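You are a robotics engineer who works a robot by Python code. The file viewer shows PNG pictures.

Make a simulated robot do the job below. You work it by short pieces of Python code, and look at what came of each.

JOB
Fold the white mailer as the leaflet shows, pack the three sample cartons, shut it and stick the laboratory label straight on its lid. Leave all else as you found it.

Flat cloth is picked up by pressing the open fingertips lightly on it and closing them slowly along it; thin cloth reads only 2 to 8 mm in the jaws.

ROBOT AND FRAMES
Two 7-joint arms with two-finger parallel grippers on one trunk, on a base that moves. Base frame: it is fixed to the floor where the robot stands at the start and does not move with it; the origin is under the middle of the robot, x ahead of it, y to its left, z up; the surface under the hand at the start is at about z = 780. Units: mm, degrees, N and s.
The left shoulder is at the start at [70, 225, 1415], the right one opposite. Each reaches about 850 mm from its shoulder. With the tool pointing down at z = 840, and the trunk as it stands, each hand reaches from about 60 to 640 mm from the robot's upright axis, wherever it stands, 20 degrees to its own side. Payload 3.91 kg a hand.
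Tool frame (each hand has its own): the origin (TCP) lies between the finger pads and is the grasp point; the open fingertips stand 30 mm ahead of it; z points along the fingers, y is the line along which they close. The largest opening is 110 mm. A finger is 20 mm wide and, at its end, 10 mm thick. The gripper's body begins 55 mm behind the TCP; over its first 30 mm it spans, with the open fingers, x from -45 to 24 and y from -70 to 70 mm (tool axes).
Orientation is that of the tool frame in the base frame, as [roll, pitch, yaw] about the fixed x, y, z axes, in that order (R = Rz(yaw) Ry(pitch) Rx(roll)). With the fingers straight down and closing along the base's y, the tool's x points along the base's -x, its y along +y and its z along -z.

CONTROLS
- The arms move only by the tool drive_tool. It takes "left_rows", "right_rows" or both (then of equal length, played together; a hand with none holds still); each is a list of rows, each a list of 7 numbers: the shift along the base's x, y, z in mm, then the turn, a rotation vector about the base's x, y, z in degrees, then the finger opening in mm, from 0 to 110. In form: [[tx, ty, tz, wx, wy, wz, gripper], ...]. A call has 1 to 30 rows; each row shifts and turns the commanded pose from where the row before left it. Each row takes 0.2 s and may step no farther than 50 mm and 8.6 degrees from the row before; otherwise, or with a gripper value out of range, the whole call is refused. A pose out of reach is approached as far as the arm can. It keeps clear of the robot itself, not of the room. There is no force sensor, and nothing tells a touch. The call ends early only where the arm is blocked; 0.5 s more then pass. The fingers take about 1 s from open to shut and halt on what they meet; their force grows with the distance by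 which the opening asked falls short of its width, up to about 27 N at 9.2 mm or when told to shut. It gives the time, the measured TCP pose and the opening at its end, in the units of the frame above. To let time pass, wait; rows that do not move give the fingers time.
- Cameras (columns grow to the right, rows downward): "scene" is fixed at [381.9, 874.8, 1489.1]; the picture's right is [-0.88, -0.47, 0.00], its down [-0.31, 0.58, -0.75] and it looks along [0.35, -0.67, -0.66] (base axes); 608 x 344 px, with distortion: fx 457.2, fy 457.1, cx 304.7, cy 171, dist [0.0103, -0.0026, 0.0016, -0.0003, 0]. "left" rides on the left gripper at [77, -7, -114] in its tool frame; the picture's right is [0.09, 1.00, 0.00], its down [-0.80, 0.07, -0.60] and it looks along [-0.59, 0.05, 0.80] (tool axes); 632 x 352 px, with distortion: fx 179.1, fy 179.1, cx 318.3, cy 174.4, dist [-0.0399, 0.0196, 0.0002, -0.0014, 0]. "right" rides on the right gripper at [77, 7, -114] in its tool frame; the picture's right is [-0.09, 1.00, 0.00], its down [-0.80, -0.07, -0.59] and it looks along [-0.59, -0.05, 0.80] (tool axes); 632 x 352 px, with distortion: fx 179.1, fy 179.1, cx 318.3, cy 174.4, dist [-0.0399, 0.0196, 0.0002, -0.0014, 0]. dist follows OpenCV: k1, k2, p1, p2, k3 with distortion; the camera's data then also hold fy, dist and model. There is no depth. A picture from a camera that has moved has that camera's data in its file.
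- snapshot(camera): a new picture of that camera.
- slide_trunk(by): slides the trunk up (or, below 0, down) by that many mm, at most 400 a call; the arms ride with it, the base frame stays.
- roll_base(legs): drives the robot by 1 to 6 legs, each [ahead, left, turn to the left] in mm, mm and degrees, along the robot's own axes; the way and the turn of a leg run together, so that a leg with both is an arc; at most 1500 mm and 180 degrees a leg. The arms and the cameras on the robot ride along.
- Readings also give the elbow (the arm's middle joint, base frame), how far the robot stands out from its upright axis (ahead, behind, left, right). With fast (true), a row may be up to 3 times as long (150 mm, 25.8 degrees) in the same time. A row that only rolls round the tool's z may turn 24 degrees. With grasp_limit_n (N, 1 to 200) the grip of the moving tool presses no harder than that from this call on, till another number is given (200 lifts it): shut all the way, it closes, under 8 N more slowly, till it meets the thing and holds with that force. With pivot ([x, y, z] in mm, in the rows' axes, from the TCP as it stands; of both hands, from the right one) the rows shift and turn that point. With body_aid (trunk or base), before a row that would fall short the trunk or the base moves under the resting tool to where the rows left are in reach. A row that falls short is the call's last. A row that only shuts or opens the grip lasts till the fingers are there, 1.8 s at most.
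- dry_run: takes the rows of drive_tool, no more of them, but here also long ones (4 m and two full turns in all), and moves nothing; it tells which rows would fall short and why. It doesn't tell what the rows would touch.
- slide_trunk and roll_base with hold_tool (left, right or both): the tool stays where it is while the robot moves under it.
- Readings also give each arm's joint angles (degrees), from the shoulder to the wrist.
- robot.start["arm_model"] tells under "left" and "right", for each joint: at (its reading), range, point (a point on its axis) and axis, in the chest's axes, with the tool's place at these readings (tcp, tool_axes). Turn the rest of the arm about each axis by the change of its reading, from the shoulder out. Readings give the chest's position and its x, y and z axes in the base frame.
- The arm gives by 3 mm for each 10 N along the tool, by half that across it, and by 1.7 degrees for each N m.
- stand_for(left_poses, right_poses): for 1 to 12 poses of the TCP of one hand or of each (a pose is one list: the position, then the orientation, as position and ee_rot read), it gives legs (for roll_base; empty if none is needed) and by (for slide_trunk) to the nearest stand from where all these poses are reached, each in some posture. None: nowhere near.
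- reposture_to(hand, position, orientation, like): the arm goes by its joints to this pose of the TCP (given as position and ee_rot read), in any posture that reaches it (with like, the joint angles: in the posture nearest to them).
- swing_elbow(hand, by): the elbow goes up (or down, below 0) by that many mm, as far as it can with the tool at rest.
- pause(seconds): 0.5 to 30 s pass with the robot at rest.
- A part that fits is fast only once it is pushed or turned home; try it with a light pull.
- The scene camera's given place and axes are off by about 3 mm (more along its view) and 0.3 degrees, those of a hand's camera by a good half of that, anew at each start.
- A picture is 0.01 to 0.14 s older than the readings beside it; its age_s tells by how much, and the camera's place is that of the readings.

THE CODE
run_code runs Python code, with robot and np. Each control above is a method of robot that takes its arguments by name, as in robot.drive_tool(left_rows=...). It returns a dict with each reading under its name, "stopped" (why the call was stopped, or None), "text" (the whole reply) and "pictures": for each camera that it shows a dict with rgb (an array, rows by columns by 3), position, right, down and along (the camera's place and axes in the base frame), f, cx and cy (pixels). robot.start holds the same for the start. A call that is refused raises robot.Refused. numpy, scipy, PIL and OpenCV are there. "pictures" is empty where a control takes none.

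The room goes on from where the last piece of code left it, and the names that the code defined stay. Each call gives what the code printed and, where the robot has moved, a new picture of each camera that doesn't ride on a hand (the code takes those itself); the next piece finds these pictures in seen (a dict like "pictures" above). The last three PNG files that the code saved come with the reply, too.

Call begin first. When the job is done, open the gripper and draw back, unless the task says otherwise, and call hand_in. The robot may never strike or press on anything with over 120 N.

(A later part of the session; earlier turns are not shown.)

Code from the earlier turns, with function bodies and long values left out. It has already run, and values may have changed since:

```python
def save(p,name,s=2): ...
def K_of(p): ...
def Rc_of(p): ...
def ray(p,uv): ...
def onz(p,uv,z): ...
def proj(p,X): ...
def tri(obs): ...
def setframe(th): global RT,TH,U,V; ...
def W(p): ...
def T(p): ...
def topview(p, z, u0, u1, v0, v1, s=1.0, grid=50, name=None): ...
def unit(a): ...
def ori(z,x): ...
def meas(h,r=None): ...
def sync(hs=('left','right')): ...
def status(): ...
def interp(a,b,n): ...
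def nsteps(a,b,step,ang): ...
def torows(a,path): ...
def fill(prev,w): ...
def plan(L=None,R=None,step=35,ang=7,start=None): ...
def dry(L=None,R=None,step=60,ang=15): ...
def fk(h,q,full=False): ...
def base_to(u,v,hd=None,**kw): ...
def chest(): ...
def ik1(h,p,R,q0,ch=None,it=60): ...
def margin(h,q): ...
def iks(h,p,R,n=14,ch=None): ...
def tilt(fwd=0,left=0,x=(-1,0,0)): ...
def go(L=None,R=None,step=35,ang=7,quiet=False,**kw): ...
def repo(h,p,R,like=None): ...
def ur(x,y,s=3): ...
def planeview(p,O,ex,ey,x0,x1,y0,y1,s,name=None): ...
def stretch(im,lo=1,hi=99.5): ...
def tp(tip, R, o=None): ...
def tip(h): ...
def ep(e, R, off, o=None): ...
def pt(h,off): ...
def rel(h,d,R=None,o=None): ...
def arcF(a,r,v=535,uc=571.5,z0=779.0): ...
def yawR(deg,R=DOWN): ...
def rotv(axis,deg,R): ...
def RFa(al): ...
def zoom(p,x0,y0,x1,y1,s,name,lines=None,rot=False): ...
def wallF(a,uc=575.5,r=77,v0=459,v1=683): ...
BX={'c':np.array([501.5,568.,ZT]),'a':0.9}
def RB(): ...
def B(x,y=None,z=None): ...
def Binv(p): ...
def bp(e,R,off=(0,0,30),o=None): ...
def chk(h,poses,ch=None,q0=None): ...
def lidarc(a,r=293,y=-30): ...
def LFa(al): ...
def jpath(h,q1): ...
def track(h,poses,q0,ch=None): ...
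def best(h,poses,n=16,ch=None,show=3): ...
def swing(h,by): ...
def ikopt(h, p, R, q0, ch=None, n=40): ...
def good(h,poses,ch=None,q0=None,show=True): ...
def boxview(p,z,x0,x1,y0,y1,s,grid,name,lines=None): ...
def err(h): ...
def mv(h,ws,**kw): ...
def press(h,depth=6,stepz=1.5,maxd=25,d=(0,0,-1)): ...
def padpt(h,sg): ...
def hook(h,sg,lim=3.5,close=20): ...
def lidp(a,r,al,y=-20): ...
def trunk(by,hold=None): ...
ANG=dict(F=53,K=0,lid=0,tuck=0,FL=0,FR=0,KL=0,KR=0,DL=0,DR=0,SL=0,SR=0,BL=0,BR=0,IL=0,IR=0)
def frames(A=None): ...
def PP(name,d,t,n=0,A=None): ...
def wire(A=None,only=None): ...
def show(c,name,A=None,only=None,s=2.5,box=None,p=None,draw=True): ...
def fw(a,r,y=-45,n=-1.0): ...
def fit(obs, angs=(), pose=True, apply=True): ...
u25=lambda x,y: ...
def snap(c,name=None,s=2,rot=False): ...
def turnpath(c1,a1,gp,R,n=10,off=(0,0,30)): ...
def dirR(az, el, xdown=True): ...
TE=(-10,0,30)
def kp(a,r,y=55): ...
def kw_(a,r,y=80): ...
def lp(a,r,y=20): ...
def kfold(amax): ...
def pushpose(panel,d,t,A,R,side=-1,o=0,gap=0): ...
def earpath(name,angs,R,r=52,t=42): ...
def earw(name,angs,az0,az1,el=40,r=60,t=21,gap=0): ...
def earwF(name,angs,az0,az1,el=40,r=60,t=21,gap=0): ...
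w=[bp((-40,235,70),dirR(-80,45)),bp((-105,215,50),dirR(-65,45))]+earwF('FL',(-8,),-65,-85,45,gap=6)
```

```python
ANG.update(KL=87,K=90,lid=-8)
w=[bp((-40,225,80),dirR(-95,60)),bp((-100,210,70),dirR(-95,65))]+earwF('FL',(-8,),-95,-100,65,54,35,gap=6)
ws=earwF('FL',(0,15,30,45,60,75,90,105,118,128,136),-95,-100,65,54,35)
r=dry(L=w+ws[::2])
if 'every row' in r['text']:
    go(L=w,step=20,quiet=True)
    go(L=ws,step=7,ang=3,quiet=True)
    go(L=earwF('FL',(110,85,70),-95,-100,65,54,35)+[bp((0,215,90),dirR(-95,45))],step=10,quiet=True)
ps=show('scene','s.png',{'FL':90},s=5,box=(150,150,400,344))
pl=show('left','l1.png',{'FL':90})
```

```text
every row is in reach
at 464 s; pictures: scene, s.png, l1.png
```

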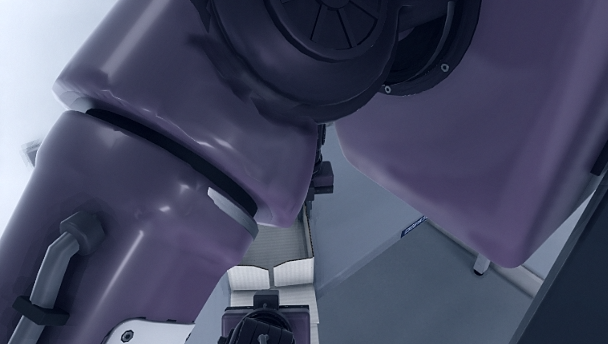

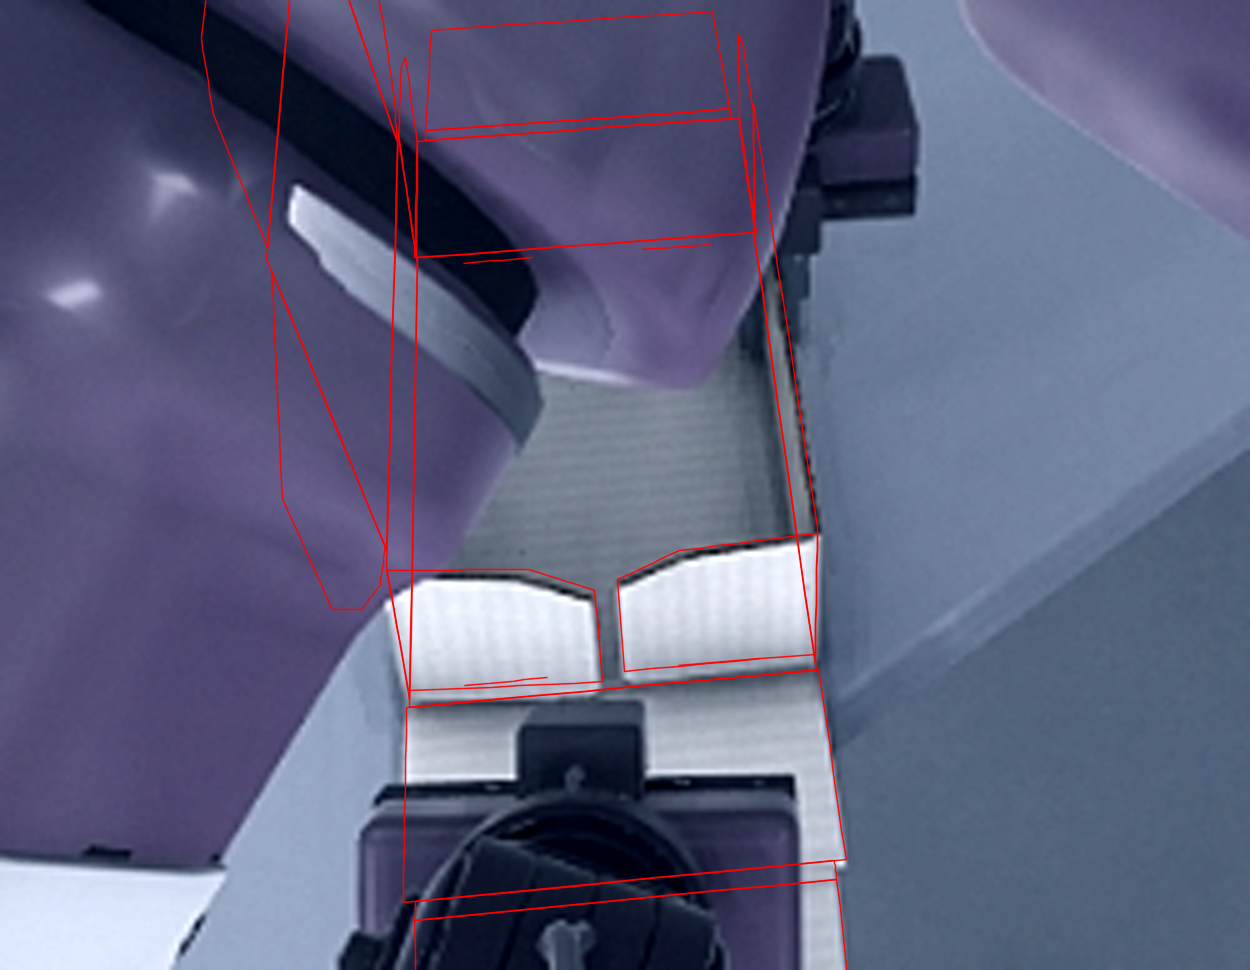

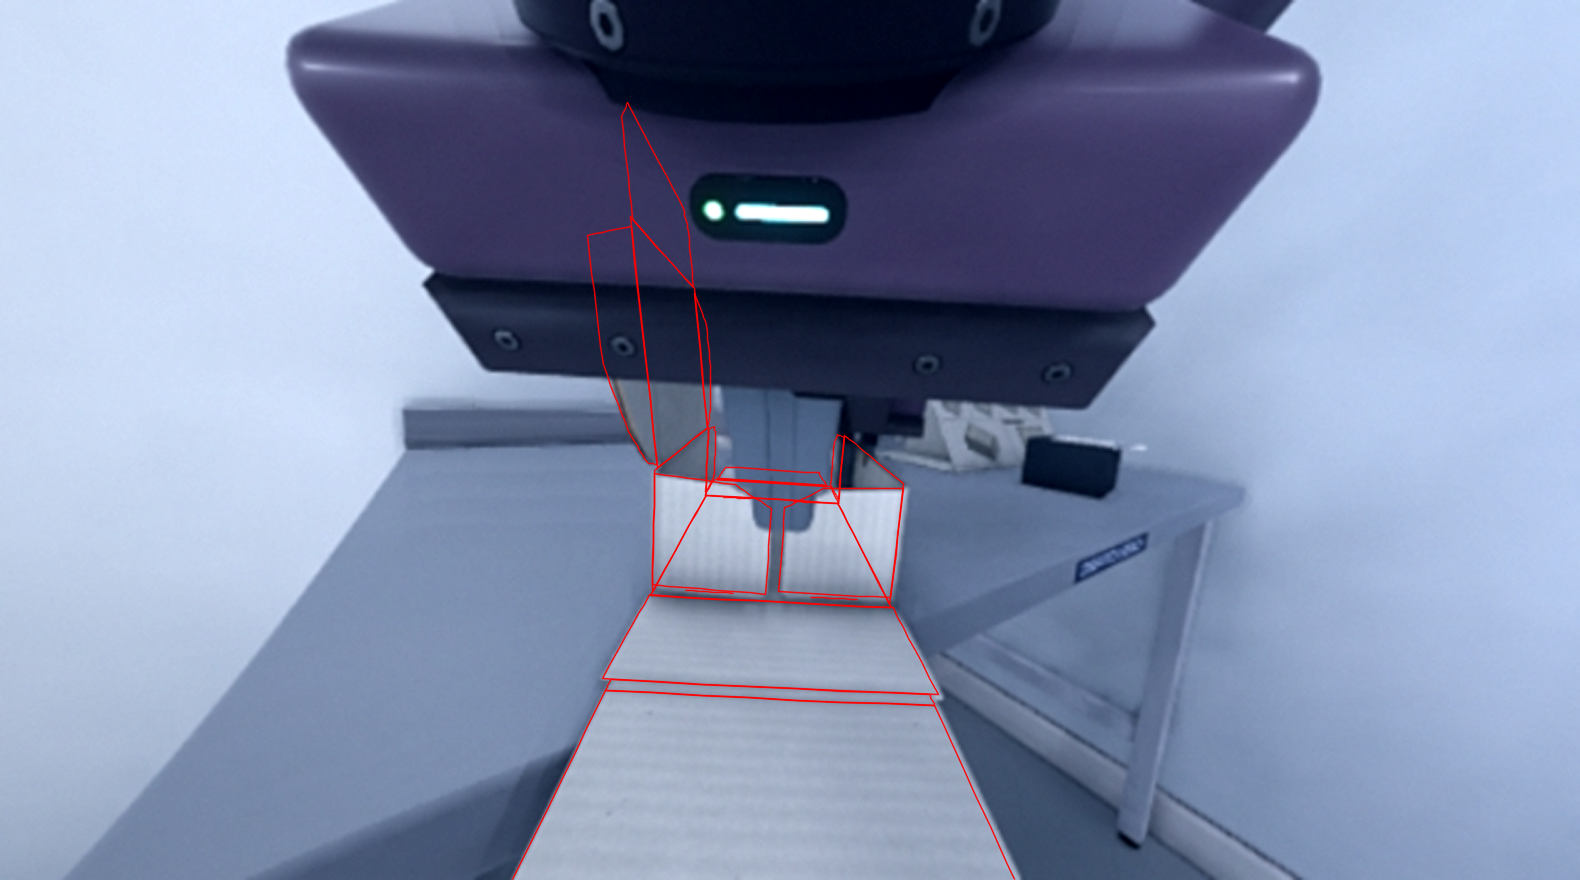

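```python
ANG.update(FL=88,lid=-6)
def sp(a,r,x=-5,s=1): a=np.radians(a); return (x,s*(115.5+r*np.cos(a)),1+r*np.sin(a))
w=[bp((-5,310,70),dirR(-95,30),TE),bp((-10,305,-18),dirR(-95,18),TE),bp((-10,250,-16),dirR(-92,18),TE)]
ws=[bp(sp(a,r,-5),dirR(-90,el),TE) for a,r,el in ((0,134,18),(15,135,18),(30,135,18),(45,135,20),(58,134,22),(70,132,25))]
r=dry(L=w+ws)
if 'every row' in r['text']:
    go(L=w,step=20,quiet=True)
    go(L=ws,step=8,ang=3)
pl=show('left','l1.png',{'SL':62,'BL':8,'IL':8},['SL','BL','IL','KL','FL'])
ps=show('scene','s.png',{'SL':62,'BL':8,'IL':8},s=5,box=(150,150,400,344))
```

```text
every row is in reach
left p [386.7 715.  908.3] err [ 1.9 -1.1 -0.9] rot [-0.6 -0.1 -0. ] z [0.74, -0.52, -0.42] x [-0.34, 0.23, -0.91] o 0.0 
   q [-33.5, 48.3, -50.3, 108.9, 28.0, 9.2, 17.0] elb [ 101.6 1045.2 1216.1]
right p [542.1 521.9 818.4] err [-1.5  1.2  0.9] rot [-0.  -0.6  0.1] z [0.01, -0.0, -1.0] x [0.82, -0.57, 0.01] o 2.6 
   q [47.2, 22.2, -90.0, 72.2, -58.6, -31.8, -14.2] elb [ 417.4  285.3 1207. ]
t 472.6 stopped None chest [ 142.   605.9 1402.5]
at 473 s; pictures: scene, l1.png, s.png
```

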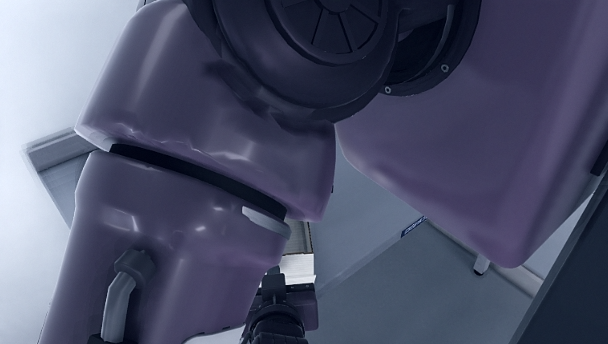

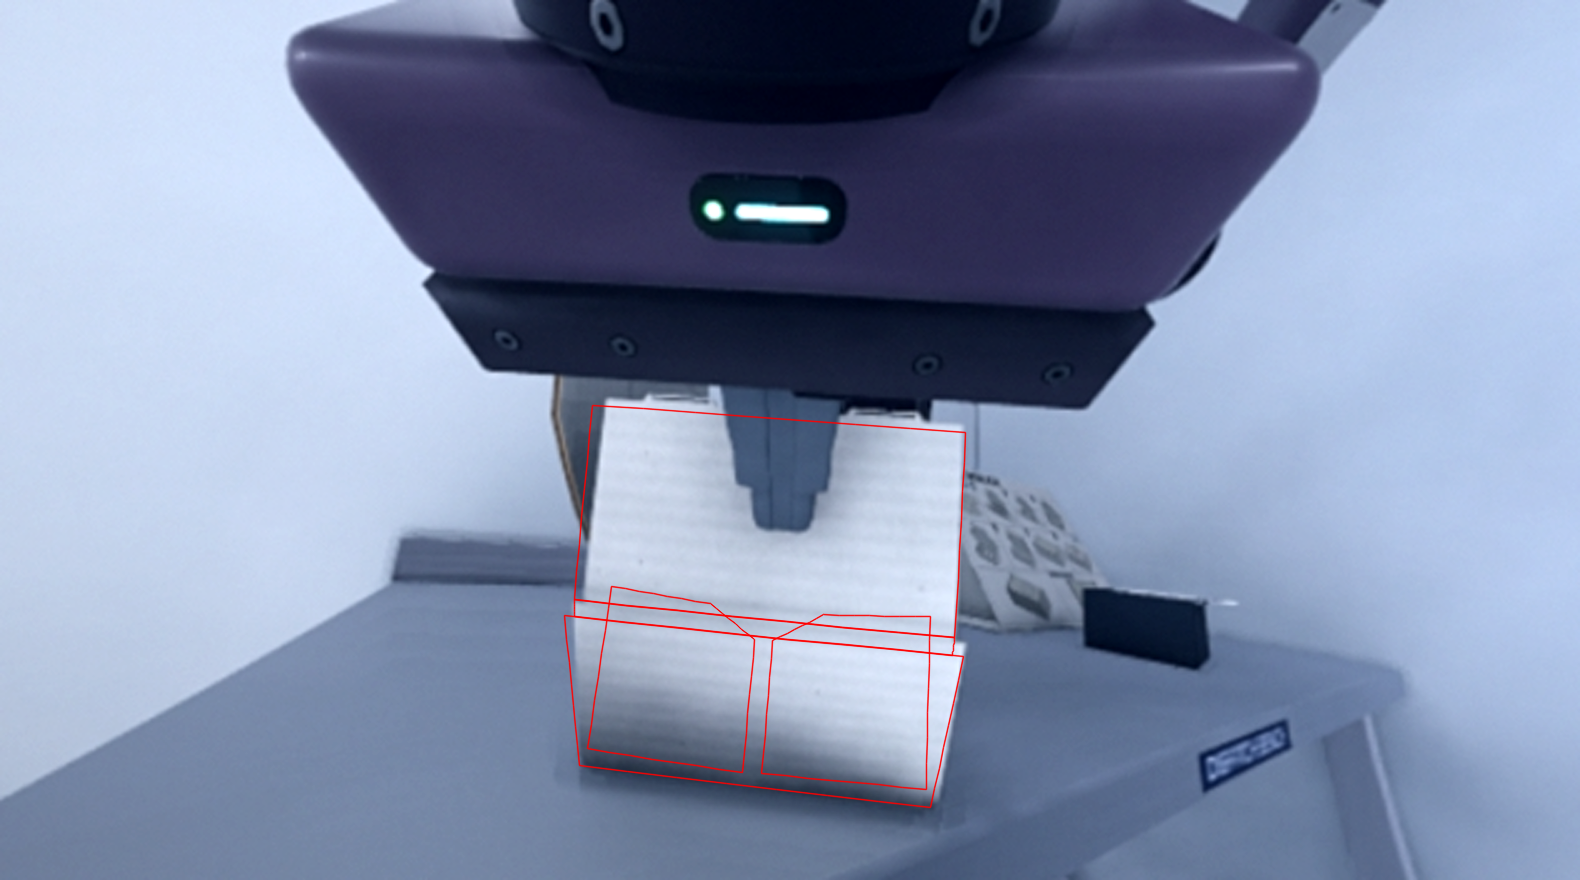

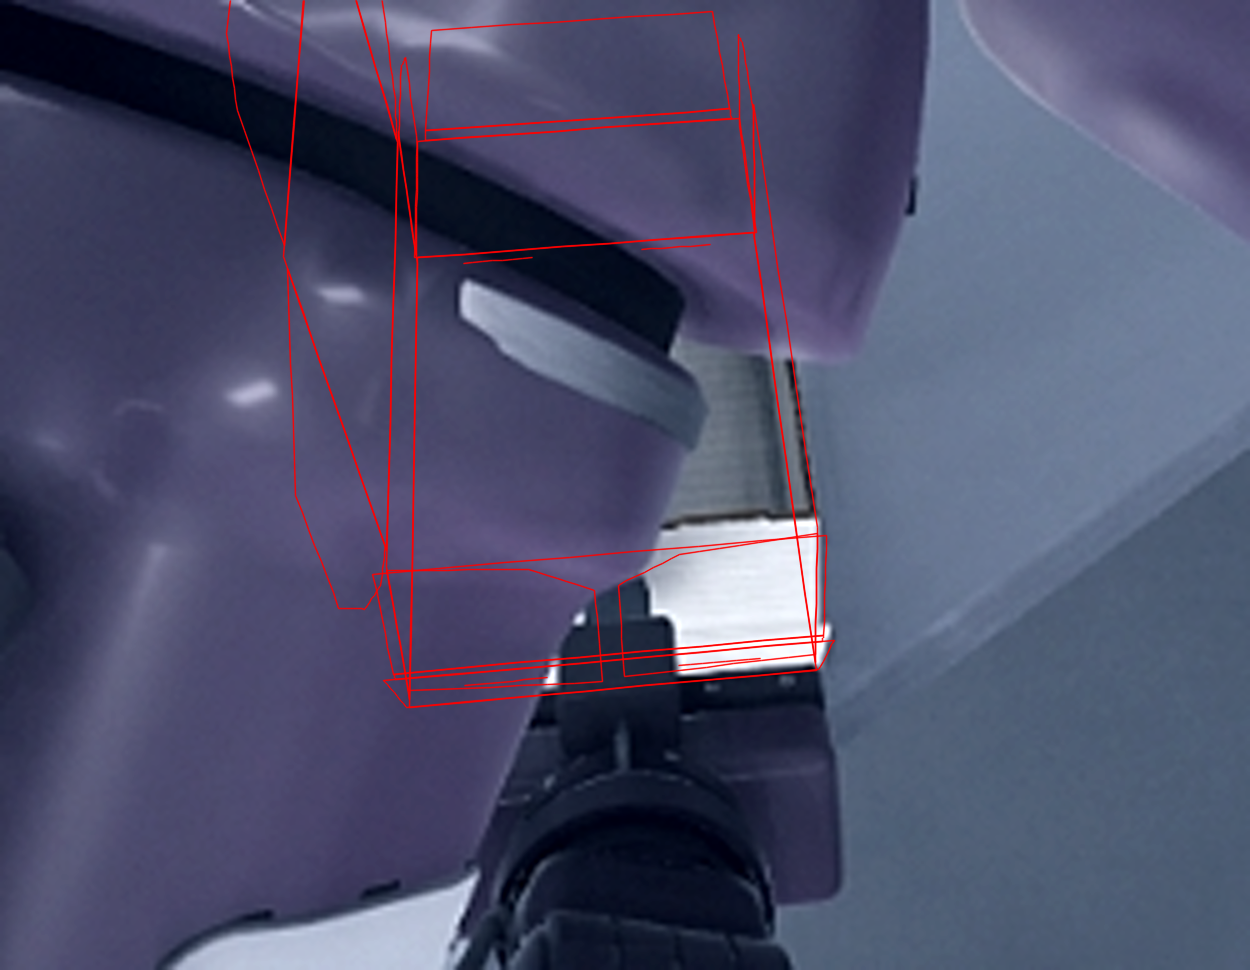

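```python
def ip(b,r,x=-5,s=1,off=2.0): b=np.radians(b); return (x,s*(113-r*np.sin(b)+off*np.cos(b)),80+r*np.cos(b)+off*np.sin(b))
ws=[bp(sp(80,133),dirR(-90,28),TE)]+[bp(ip(b,55),dirR(-90,el),TE) for b,el in ((0,30),(15,33),(30,38),(45,45))]
go(L=ws,step=6,ang=3,quiet=True)
pl=show('left','l0.png',{'SL':90,'BL':22,'IL':22},['SL','BL','IL'])
ws=[bp(ip(b,55,off=o),dirR(-90,el),TE) for b,el,o in ((60,55,3),(75,65,5),(90,70,8))]
go(L=ws,step=6,ang=3)
pl=show('left','l1.png',{'SL':90,'BL':45,'IL':45},['SL','BL','IL'])
ps=show('scene','s.png',{'SL':90,'BL':45,'IL':45},s=5,box=(150,150,400,344))
```

```text
left p [479.9 650.5 894.2] err [1.3 0.  0.9] rot [-0.2 -0.2  0.2] z [0.28, -0.2, -0.94] x [-0.77, 0.54, -0.35] o 0.0 
   q [-10.1, 24.2, -39.0, 109.0, -18.3, -64.0, 28.9] elb [ 175.5  942.6 1122.7]
right p [543.4 520.4 817.8] err [-0.1 -0.3  0.3] rot [-0.1 -0.4 -0.2] z [0.01, -0.0, -1.0] x [0.82, -0.58, 0.01] o 2.6 
   q [47.1, 22.2, -90.0, 72.2, -58.5, -31.9, -14.1] elb [ 417.4  285.3 1207. ]
t 479.1 stopped None chest [ 144.1  605.  1401.2]
at 479 s; pictures: scene, l0.png, l1.png, s.png
```

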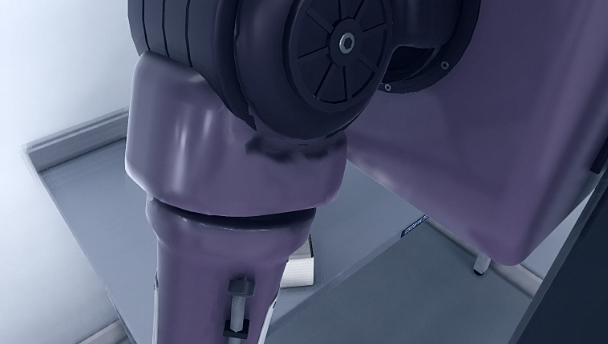

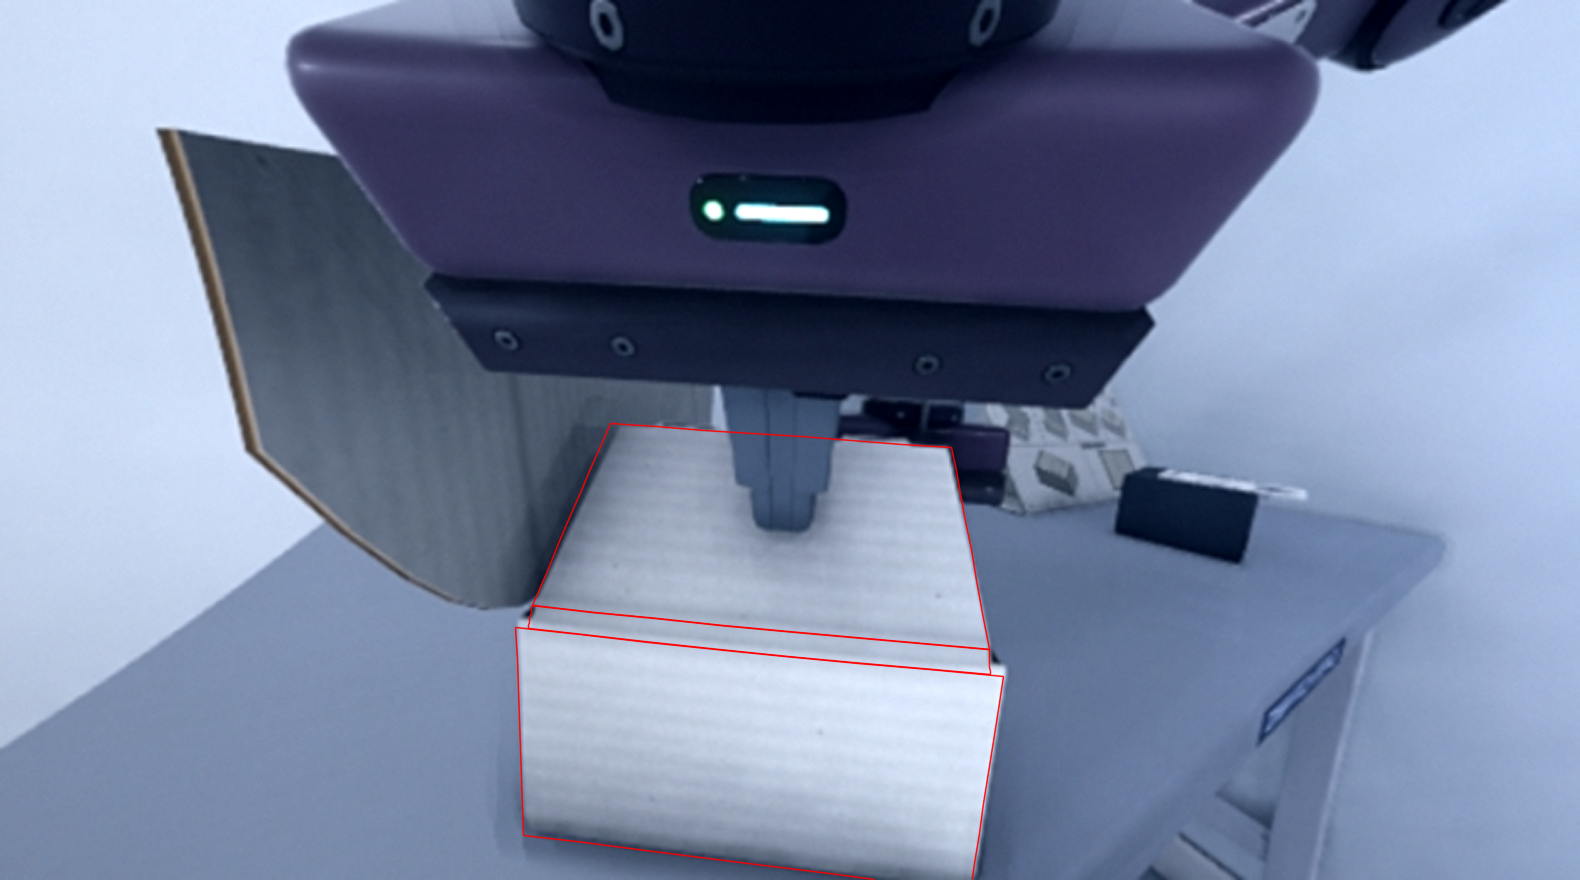

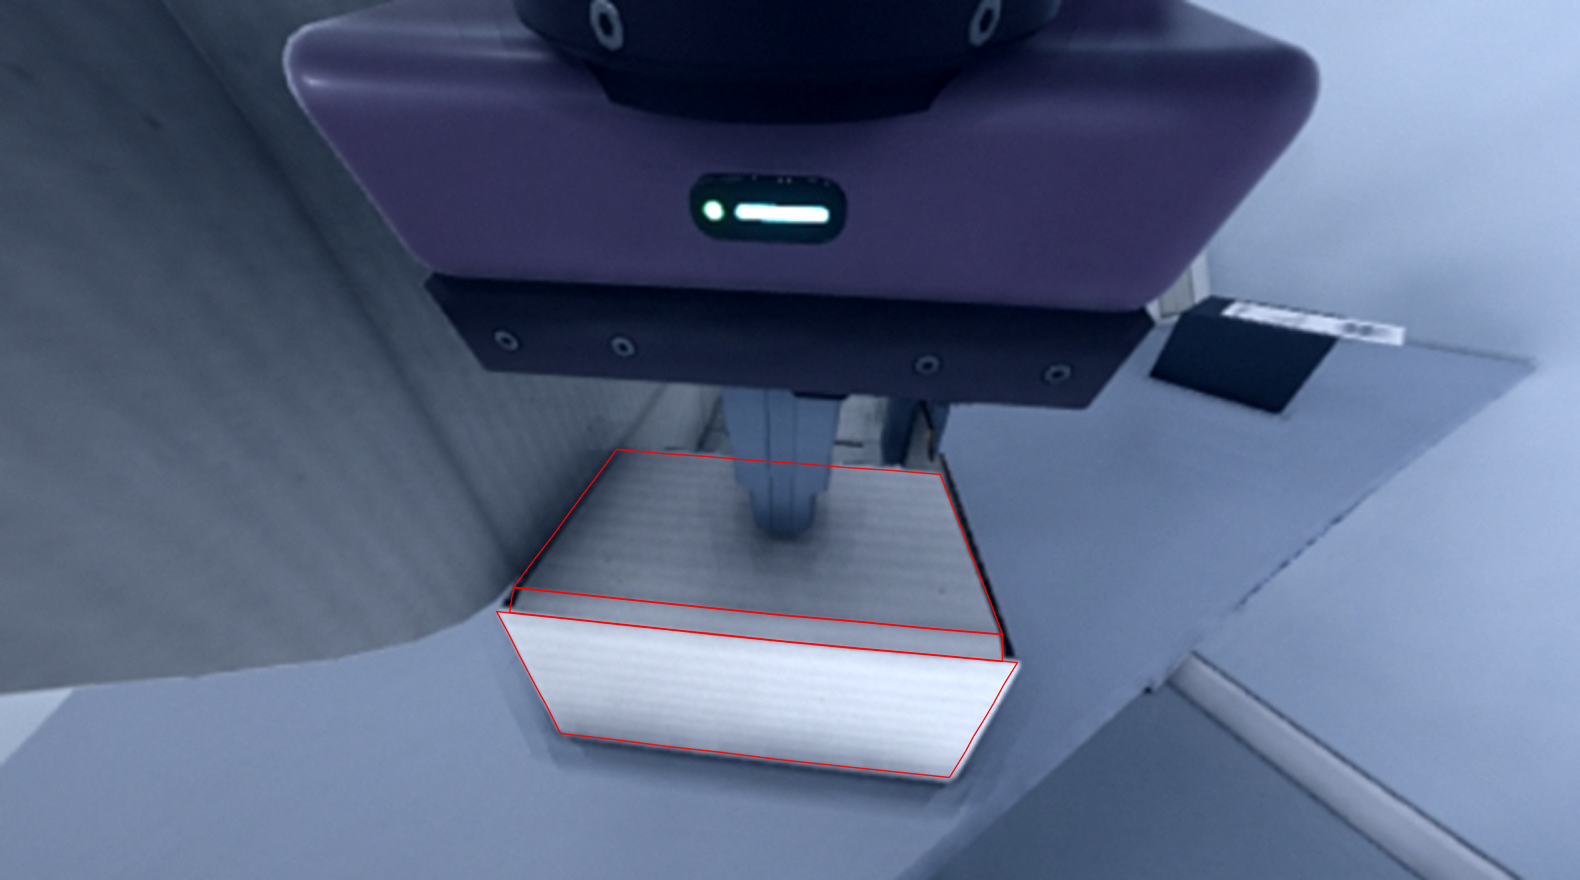

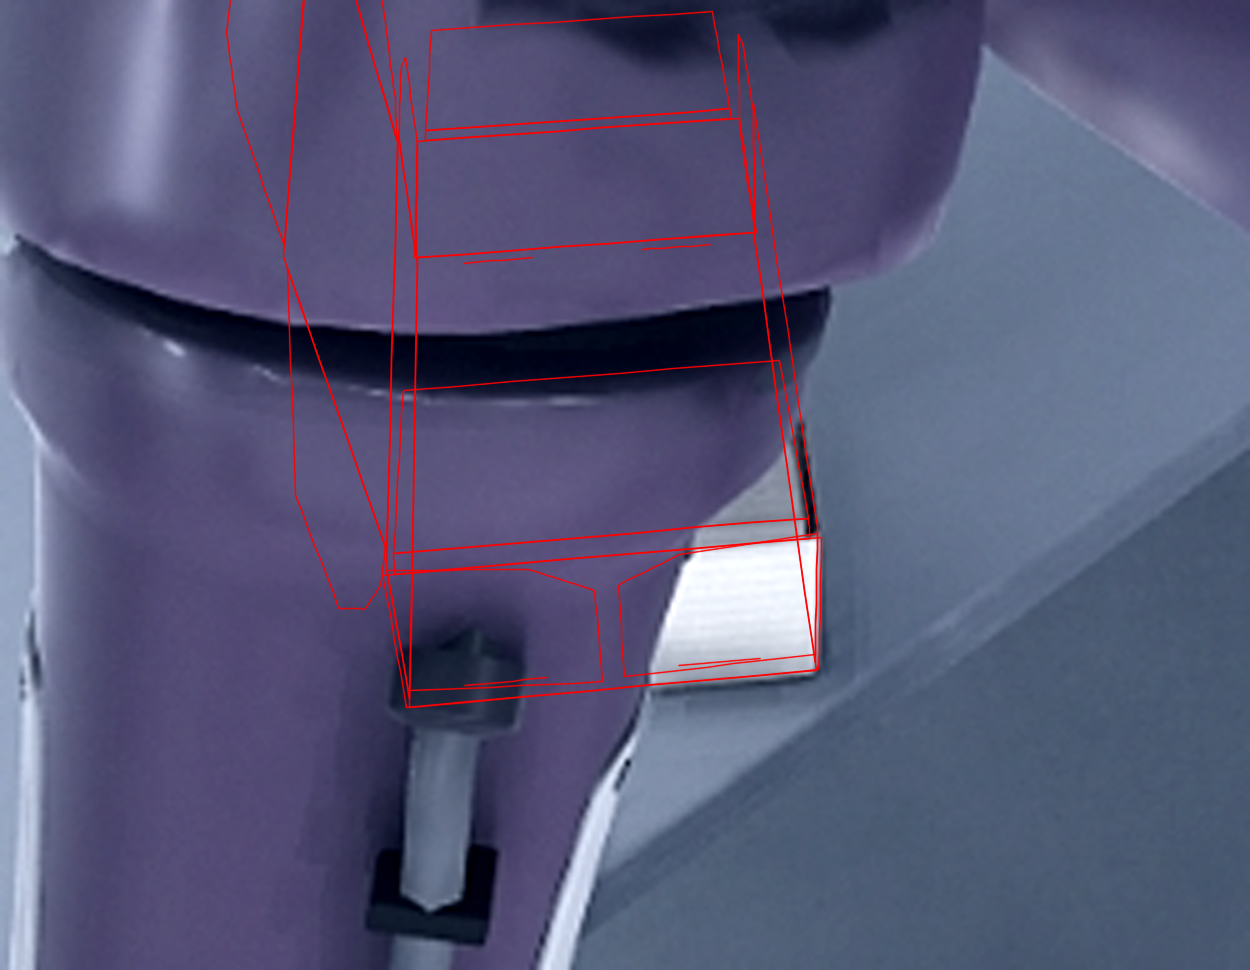

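```python
status()
print(BX, ANG)
```

```text
left p [479.9 650.5 894.2] err [1.3 0.  0.9] rot [-0.2 -0.2  0.2] z [0.28, -0.2, -0.94] x [-0.77, 0.54, -0.35] o 0.0 
   q [-10.1, 24.2, -39.0, 109.0, -18.3, -64.0, 28.9] elb [ 175.5  942.6 1122.7]
right p [543.4 520.4 817.8] err [-0.1 -0.3  0.3] rot [-0.1 -0.4 -0.2] z [0.01, -0.0, -1.0] x [0.82, -0.58, 0.01] o 2.6 
   q [47.1, 22.2, -90.0, 72.2, -58.5, -31.9, -14.1] elb [ 417.4  285.3 1207. ]
t 479.1 stopped None chest [ 144.1  605.  1401.2]
{'c': array([545. , 610. , 780.5]), 'a': 55.0} {'F': 90, 'K': 90, 'lid': -6, 'tuck': 0, 'FL': 88, 'FR': 0, 'KL': 87, 'KR': 0, 'DL': 0, 'DR': 0, 'SL': 0, 'SR': 0, 'BL': 0, 'BR': 0, 'IL': 0, 'IR': 0}
at 479 s; pictures: none, as the robot has not moved
```

```python
ANG.update(SL=90,BL=45,IL=45)
ps=show('scene','a.png',s=5,box=(150,150,400,344))
pl=show('left','b.png')
pr=show('right','c.png')
```

```text
at 479 s; pictures: a.png, b.png, c.png
```

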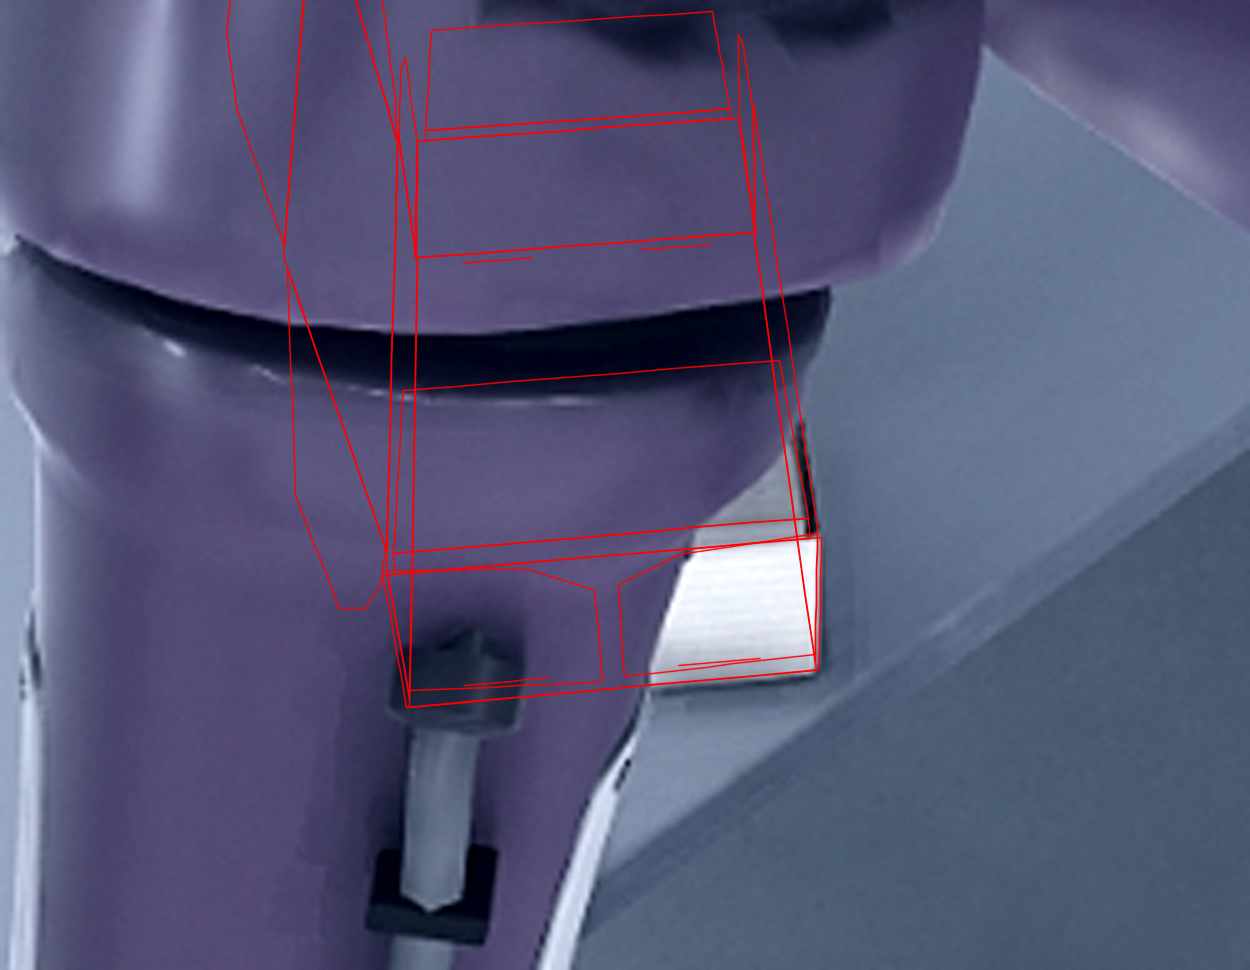

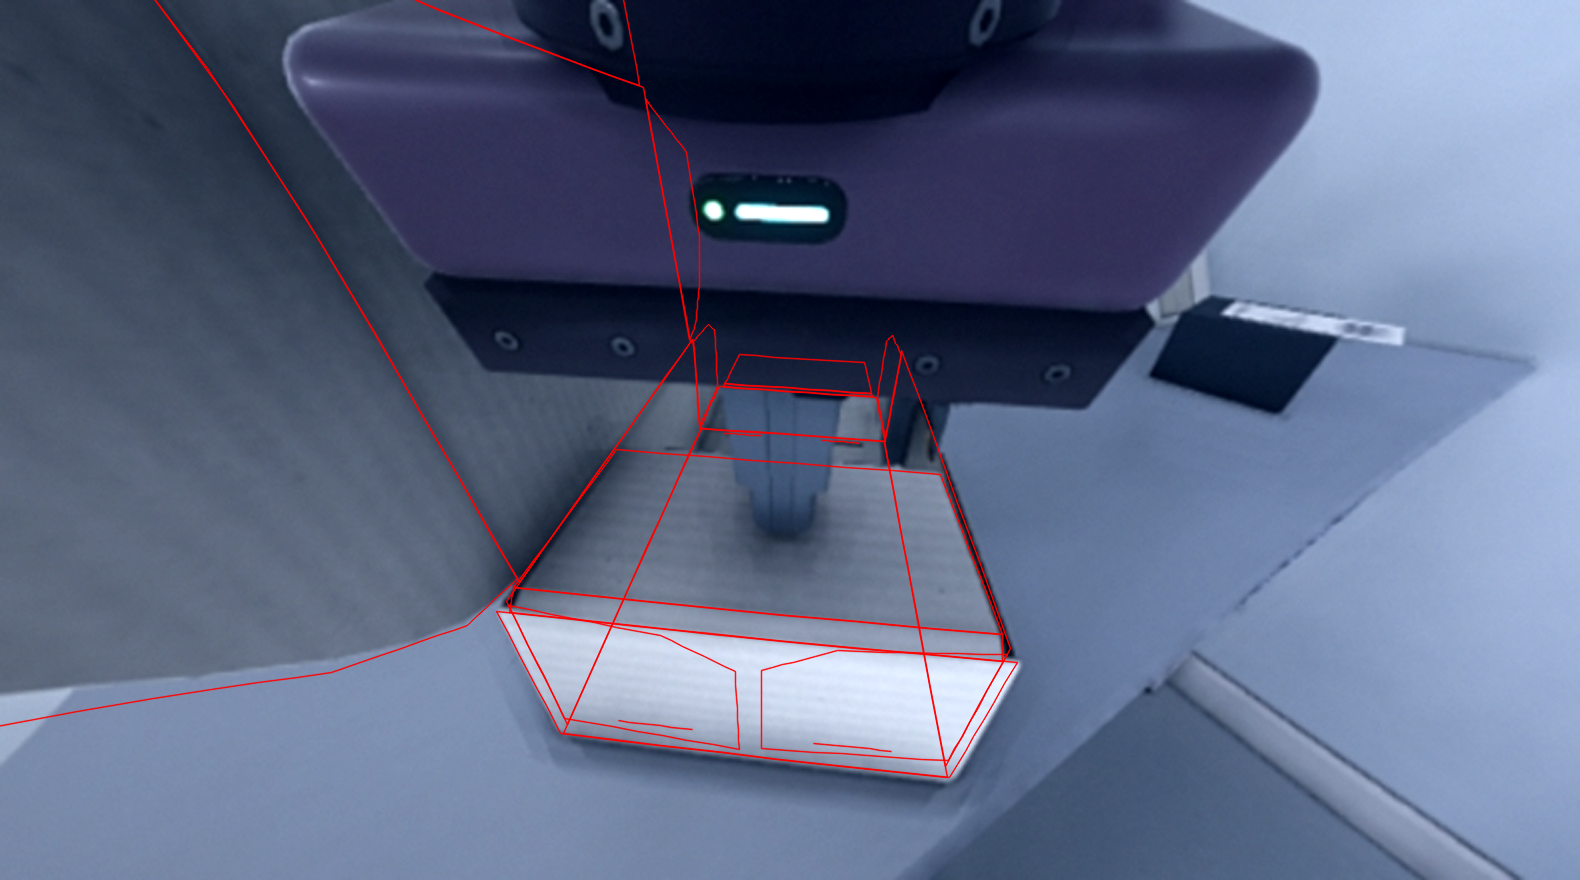

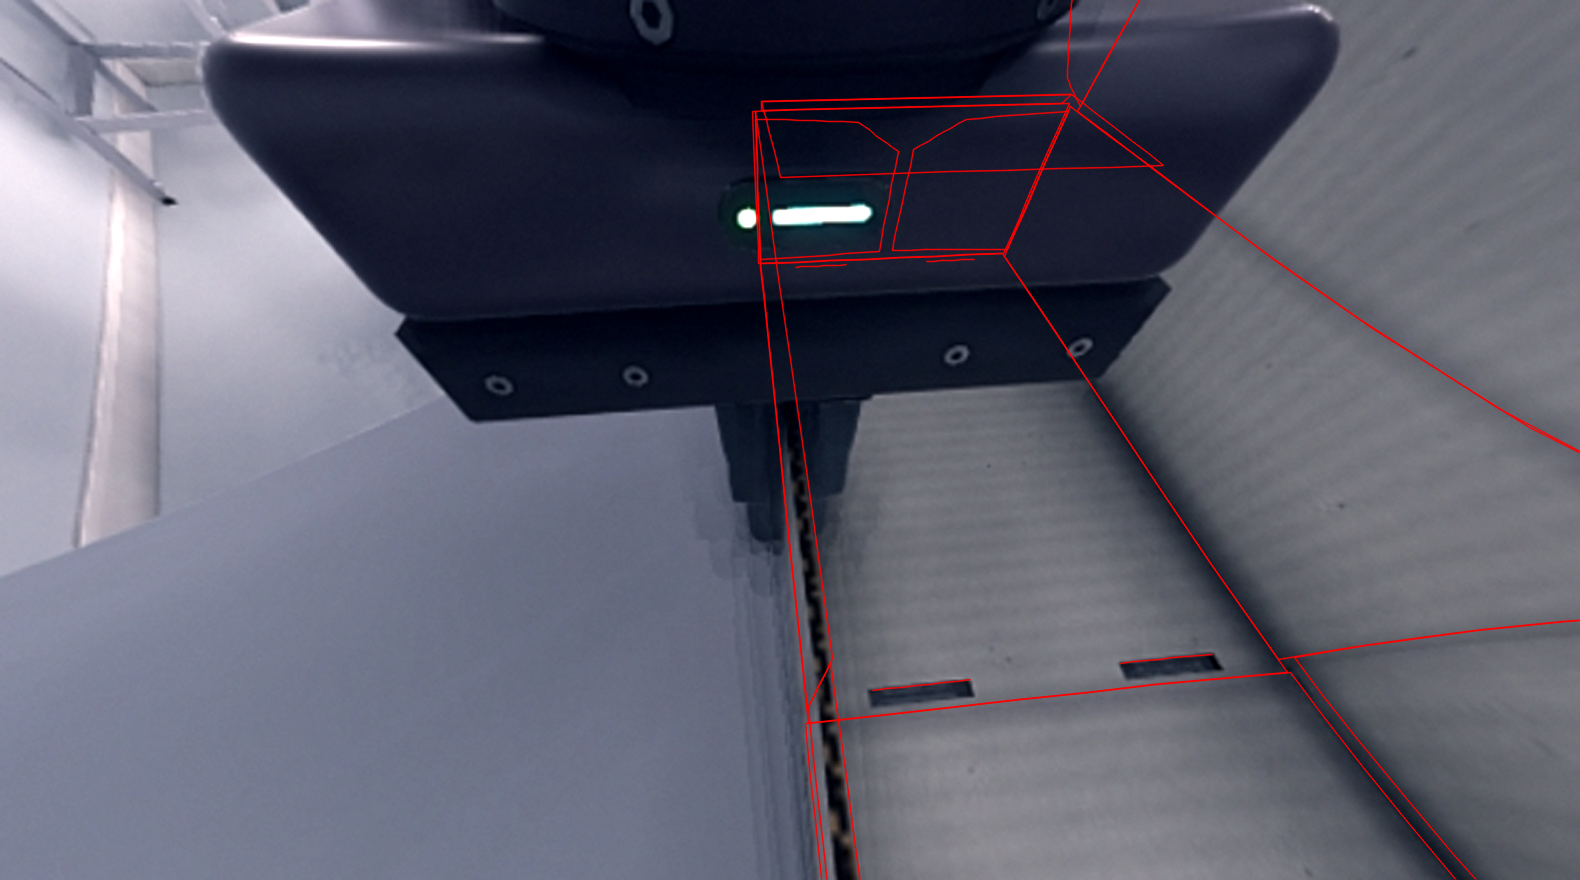

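```python
print(yawR(-90), yawR(0))
ws=[bp((-5,60,92),dirR(-90,80),o=0), bp((-5,61,93),yawR(-90),o=0)]
for k in range(1,7):
    t=k/6; o=66*t; d=np.sin(np.radians(90*t))
    ws.append(bp((-5,58+o/2*d+3*(1-t),93),yawR(-90+90*t),o=o))
def strad(b,r=52,x=-5,s=1,yo=118.0,R=None):
    y=abs(ip(b,r,x,1,2.0)[1]); z=ip(b,r,x,1,2.0)[2]
    return bp((x,s*(y+yo)/2,z),yawR(0) if R is None else R,o=max(yo-y,0))
ws2=[strad(b) for b in (100,120,140,160,175)]
dry(L=ws+ws2)
g=good('left',ws+ws2,q0=[-10.1, 24.2, -39.0, 109.0, -18.3, -64.0, 28.9])
```

```text
[[-0.  1.  0.]
 [ 1.  0.  0.]
 [ 0.  0. -1.]] [[-1.  0.  0.]
 [ 0.  1.  0.]
 [ 0.  0. -1.]]
every row is in reach
left 28 [  62.   26. -106.  101.  -56.  -36.  121.]
left 23 [  72.   16. -115.   94.  -61.  -20.  132.]
left 20 [  68.   18. -111.   94.  -64.  -22.  144.]
left 16 [  62.   20. -103.   93.  -68.  -27.  156.]
left 6 [ 52.  23. -90.  93. -75. -35. 166.]
left -1 [ 35.  22. -69.  92. -84. -49. 172.]
left -1 [ 19.  20. -50.  93. -84. -63. 172.]
left -1 [  4.  11. -32.  94. -84. -79. 172.]
left -1 [  6.  11. -33.  90. -84. -78. 172.]
left 3 [ -8.   8. -28.  96. -38. -85. 122.]
left 7 [ -5.  11. -30.  93. -47. -81. 133.]
left 10 [ -4.  13. -32.  93. -47. -78. 135.]
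left 11 [ -5.  14. -33.  93. -46. -77. 135.]
at 479 s; pictures: scene
```

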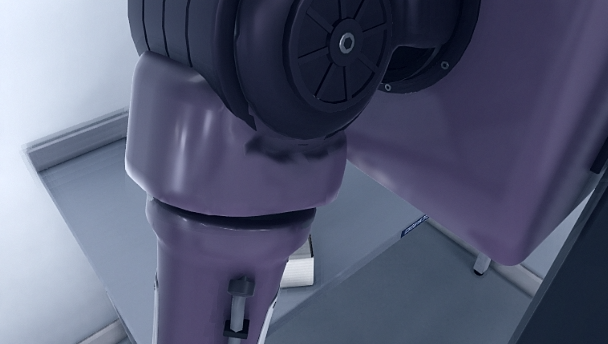

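```python
go(L=ws,step=8,ang=5)
pl=show('left','b.png')
ps=show('scene','a.png',s=5,box=(150,150,400,344))
```

```text
left p [468.4 657.4 903.7] err [ 0.8 -0.7  0.2] rot [ 0.3 -0.3 -0. ] z [0.01, 0.0, -1.0] x [-0.57, -0.82, -0.01] o 66.3 
   q [-10.5, 8.6, -36.5, 104.8, 10.9, -91.1, 81.5] elb [ 169.   863.5 1105.8]
right p [542.  520.8 817.8] err [-1.5  0.1  0.3] rot [-0.2 -0.6  0. ] z [0.01, -0.0, -1.0] x [0.82, -0.57, 0.01] o 2.6 
   q [47.1, 22.2, -90.1, 72.3, -58.4, -32.1, -14.2] elb [ 417.4  285.3 1207. ]
t 485.0 stopped None chest [ 143.7  604.8 1401.2]
at 485 s; pictures: scene, b.png, a.png
```

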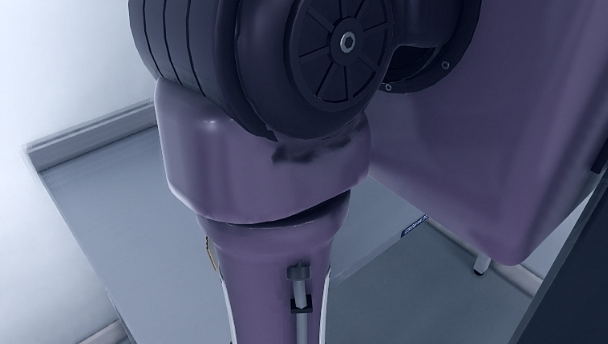

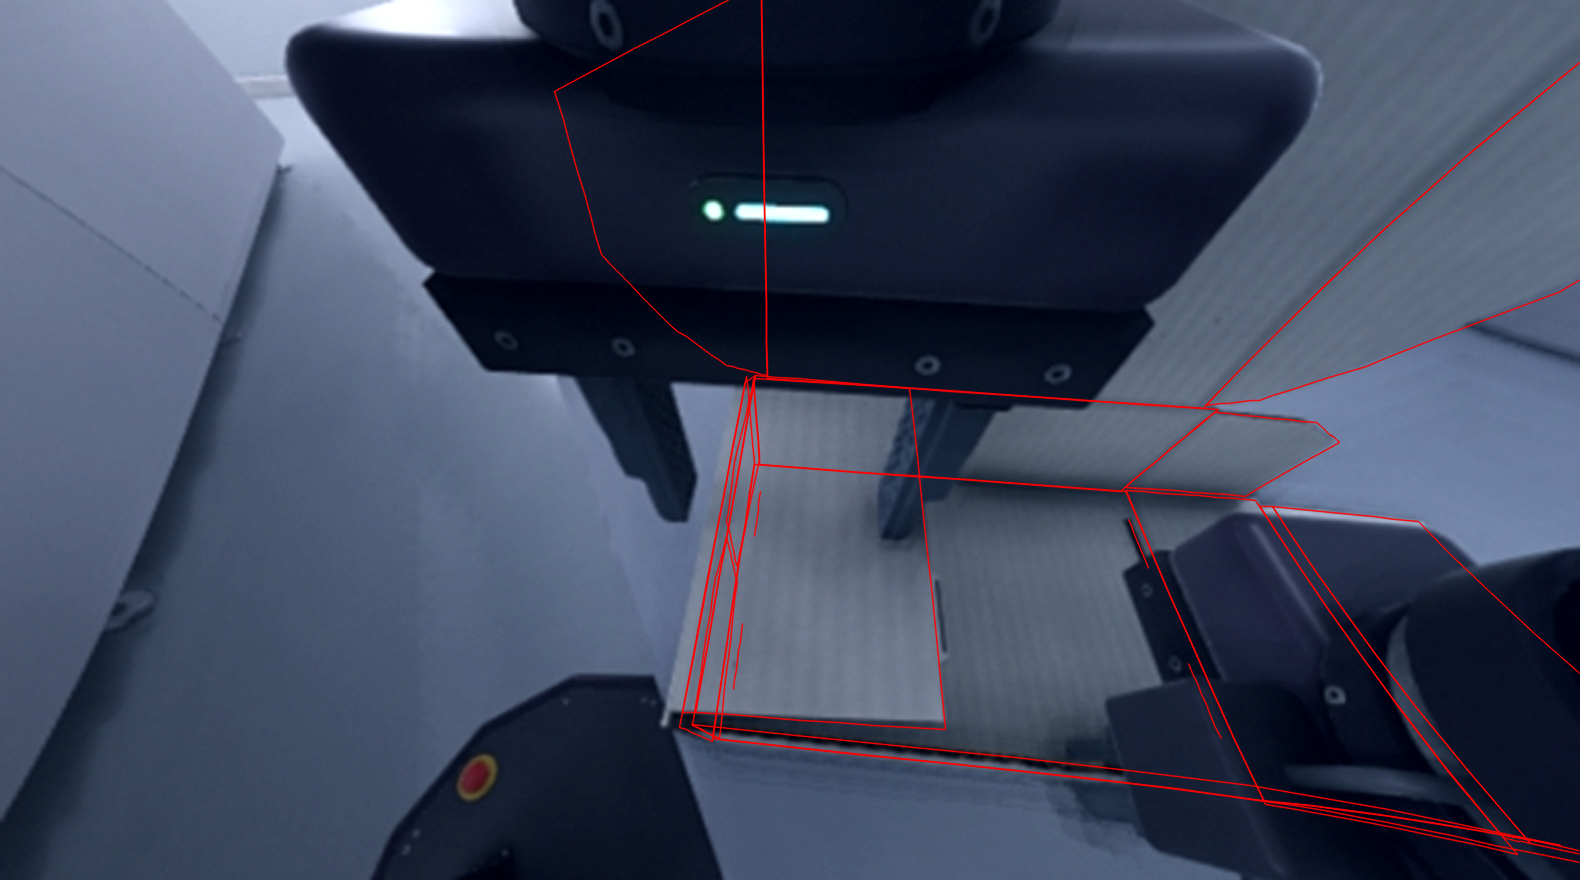

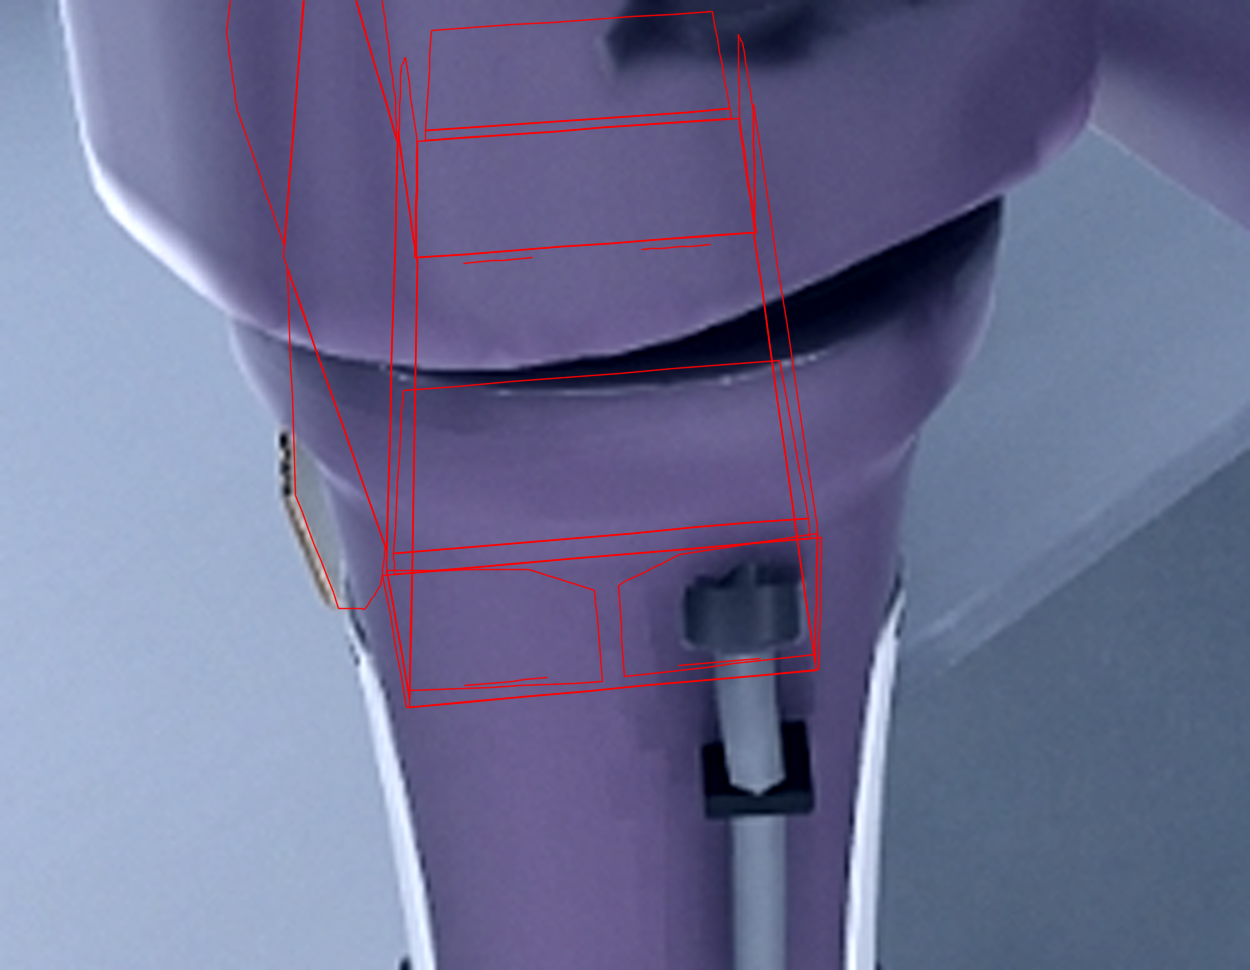

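```python
go(L=[bp((-5,91,74),yawR(0),o=66)],step=8,quiet=True)
go(L=[strad(105,r=55,yo=119),strad(115,r=54,yo=118.5),strad(128,yo=118.5),strad(140,yo=118.5)],step=4)
pl=show('left','b.png',A={'BL':70,'IL':70},only=['base','SL','BL','IL','F','K'])
```

```text
left p [463.7 661.7 853.2] err [ 2.  -0.6  1.2] rot [ 0.2 -0.   0. ] z [0.0, 0.0, -1.0] x [-0.57, -0.82, -0.0] o 41.3 
   q [-11.7, 7.0, -34.7, 96.8, 10.5, -83.1, 79.9] elb [ 164.2  854.8 1107.3]
right p [541.8 520.6 817.8] err [-1.7 -0.1  0.3] rot [ 0.  -0.5  0. ] z [0.01, 0.0, -1.0] x [0.82, -0.57, 0.01] o 2.6 
   q [47.1, 22.2, -90.1, 72.2, -58.5, -31.9, -14.2] elb [ 417.4  285.3 1207. ]
t 488.8 stopped None chest [ 143.7  604.5 1401.2]
at 489 s; pictures: scene, b.png
```

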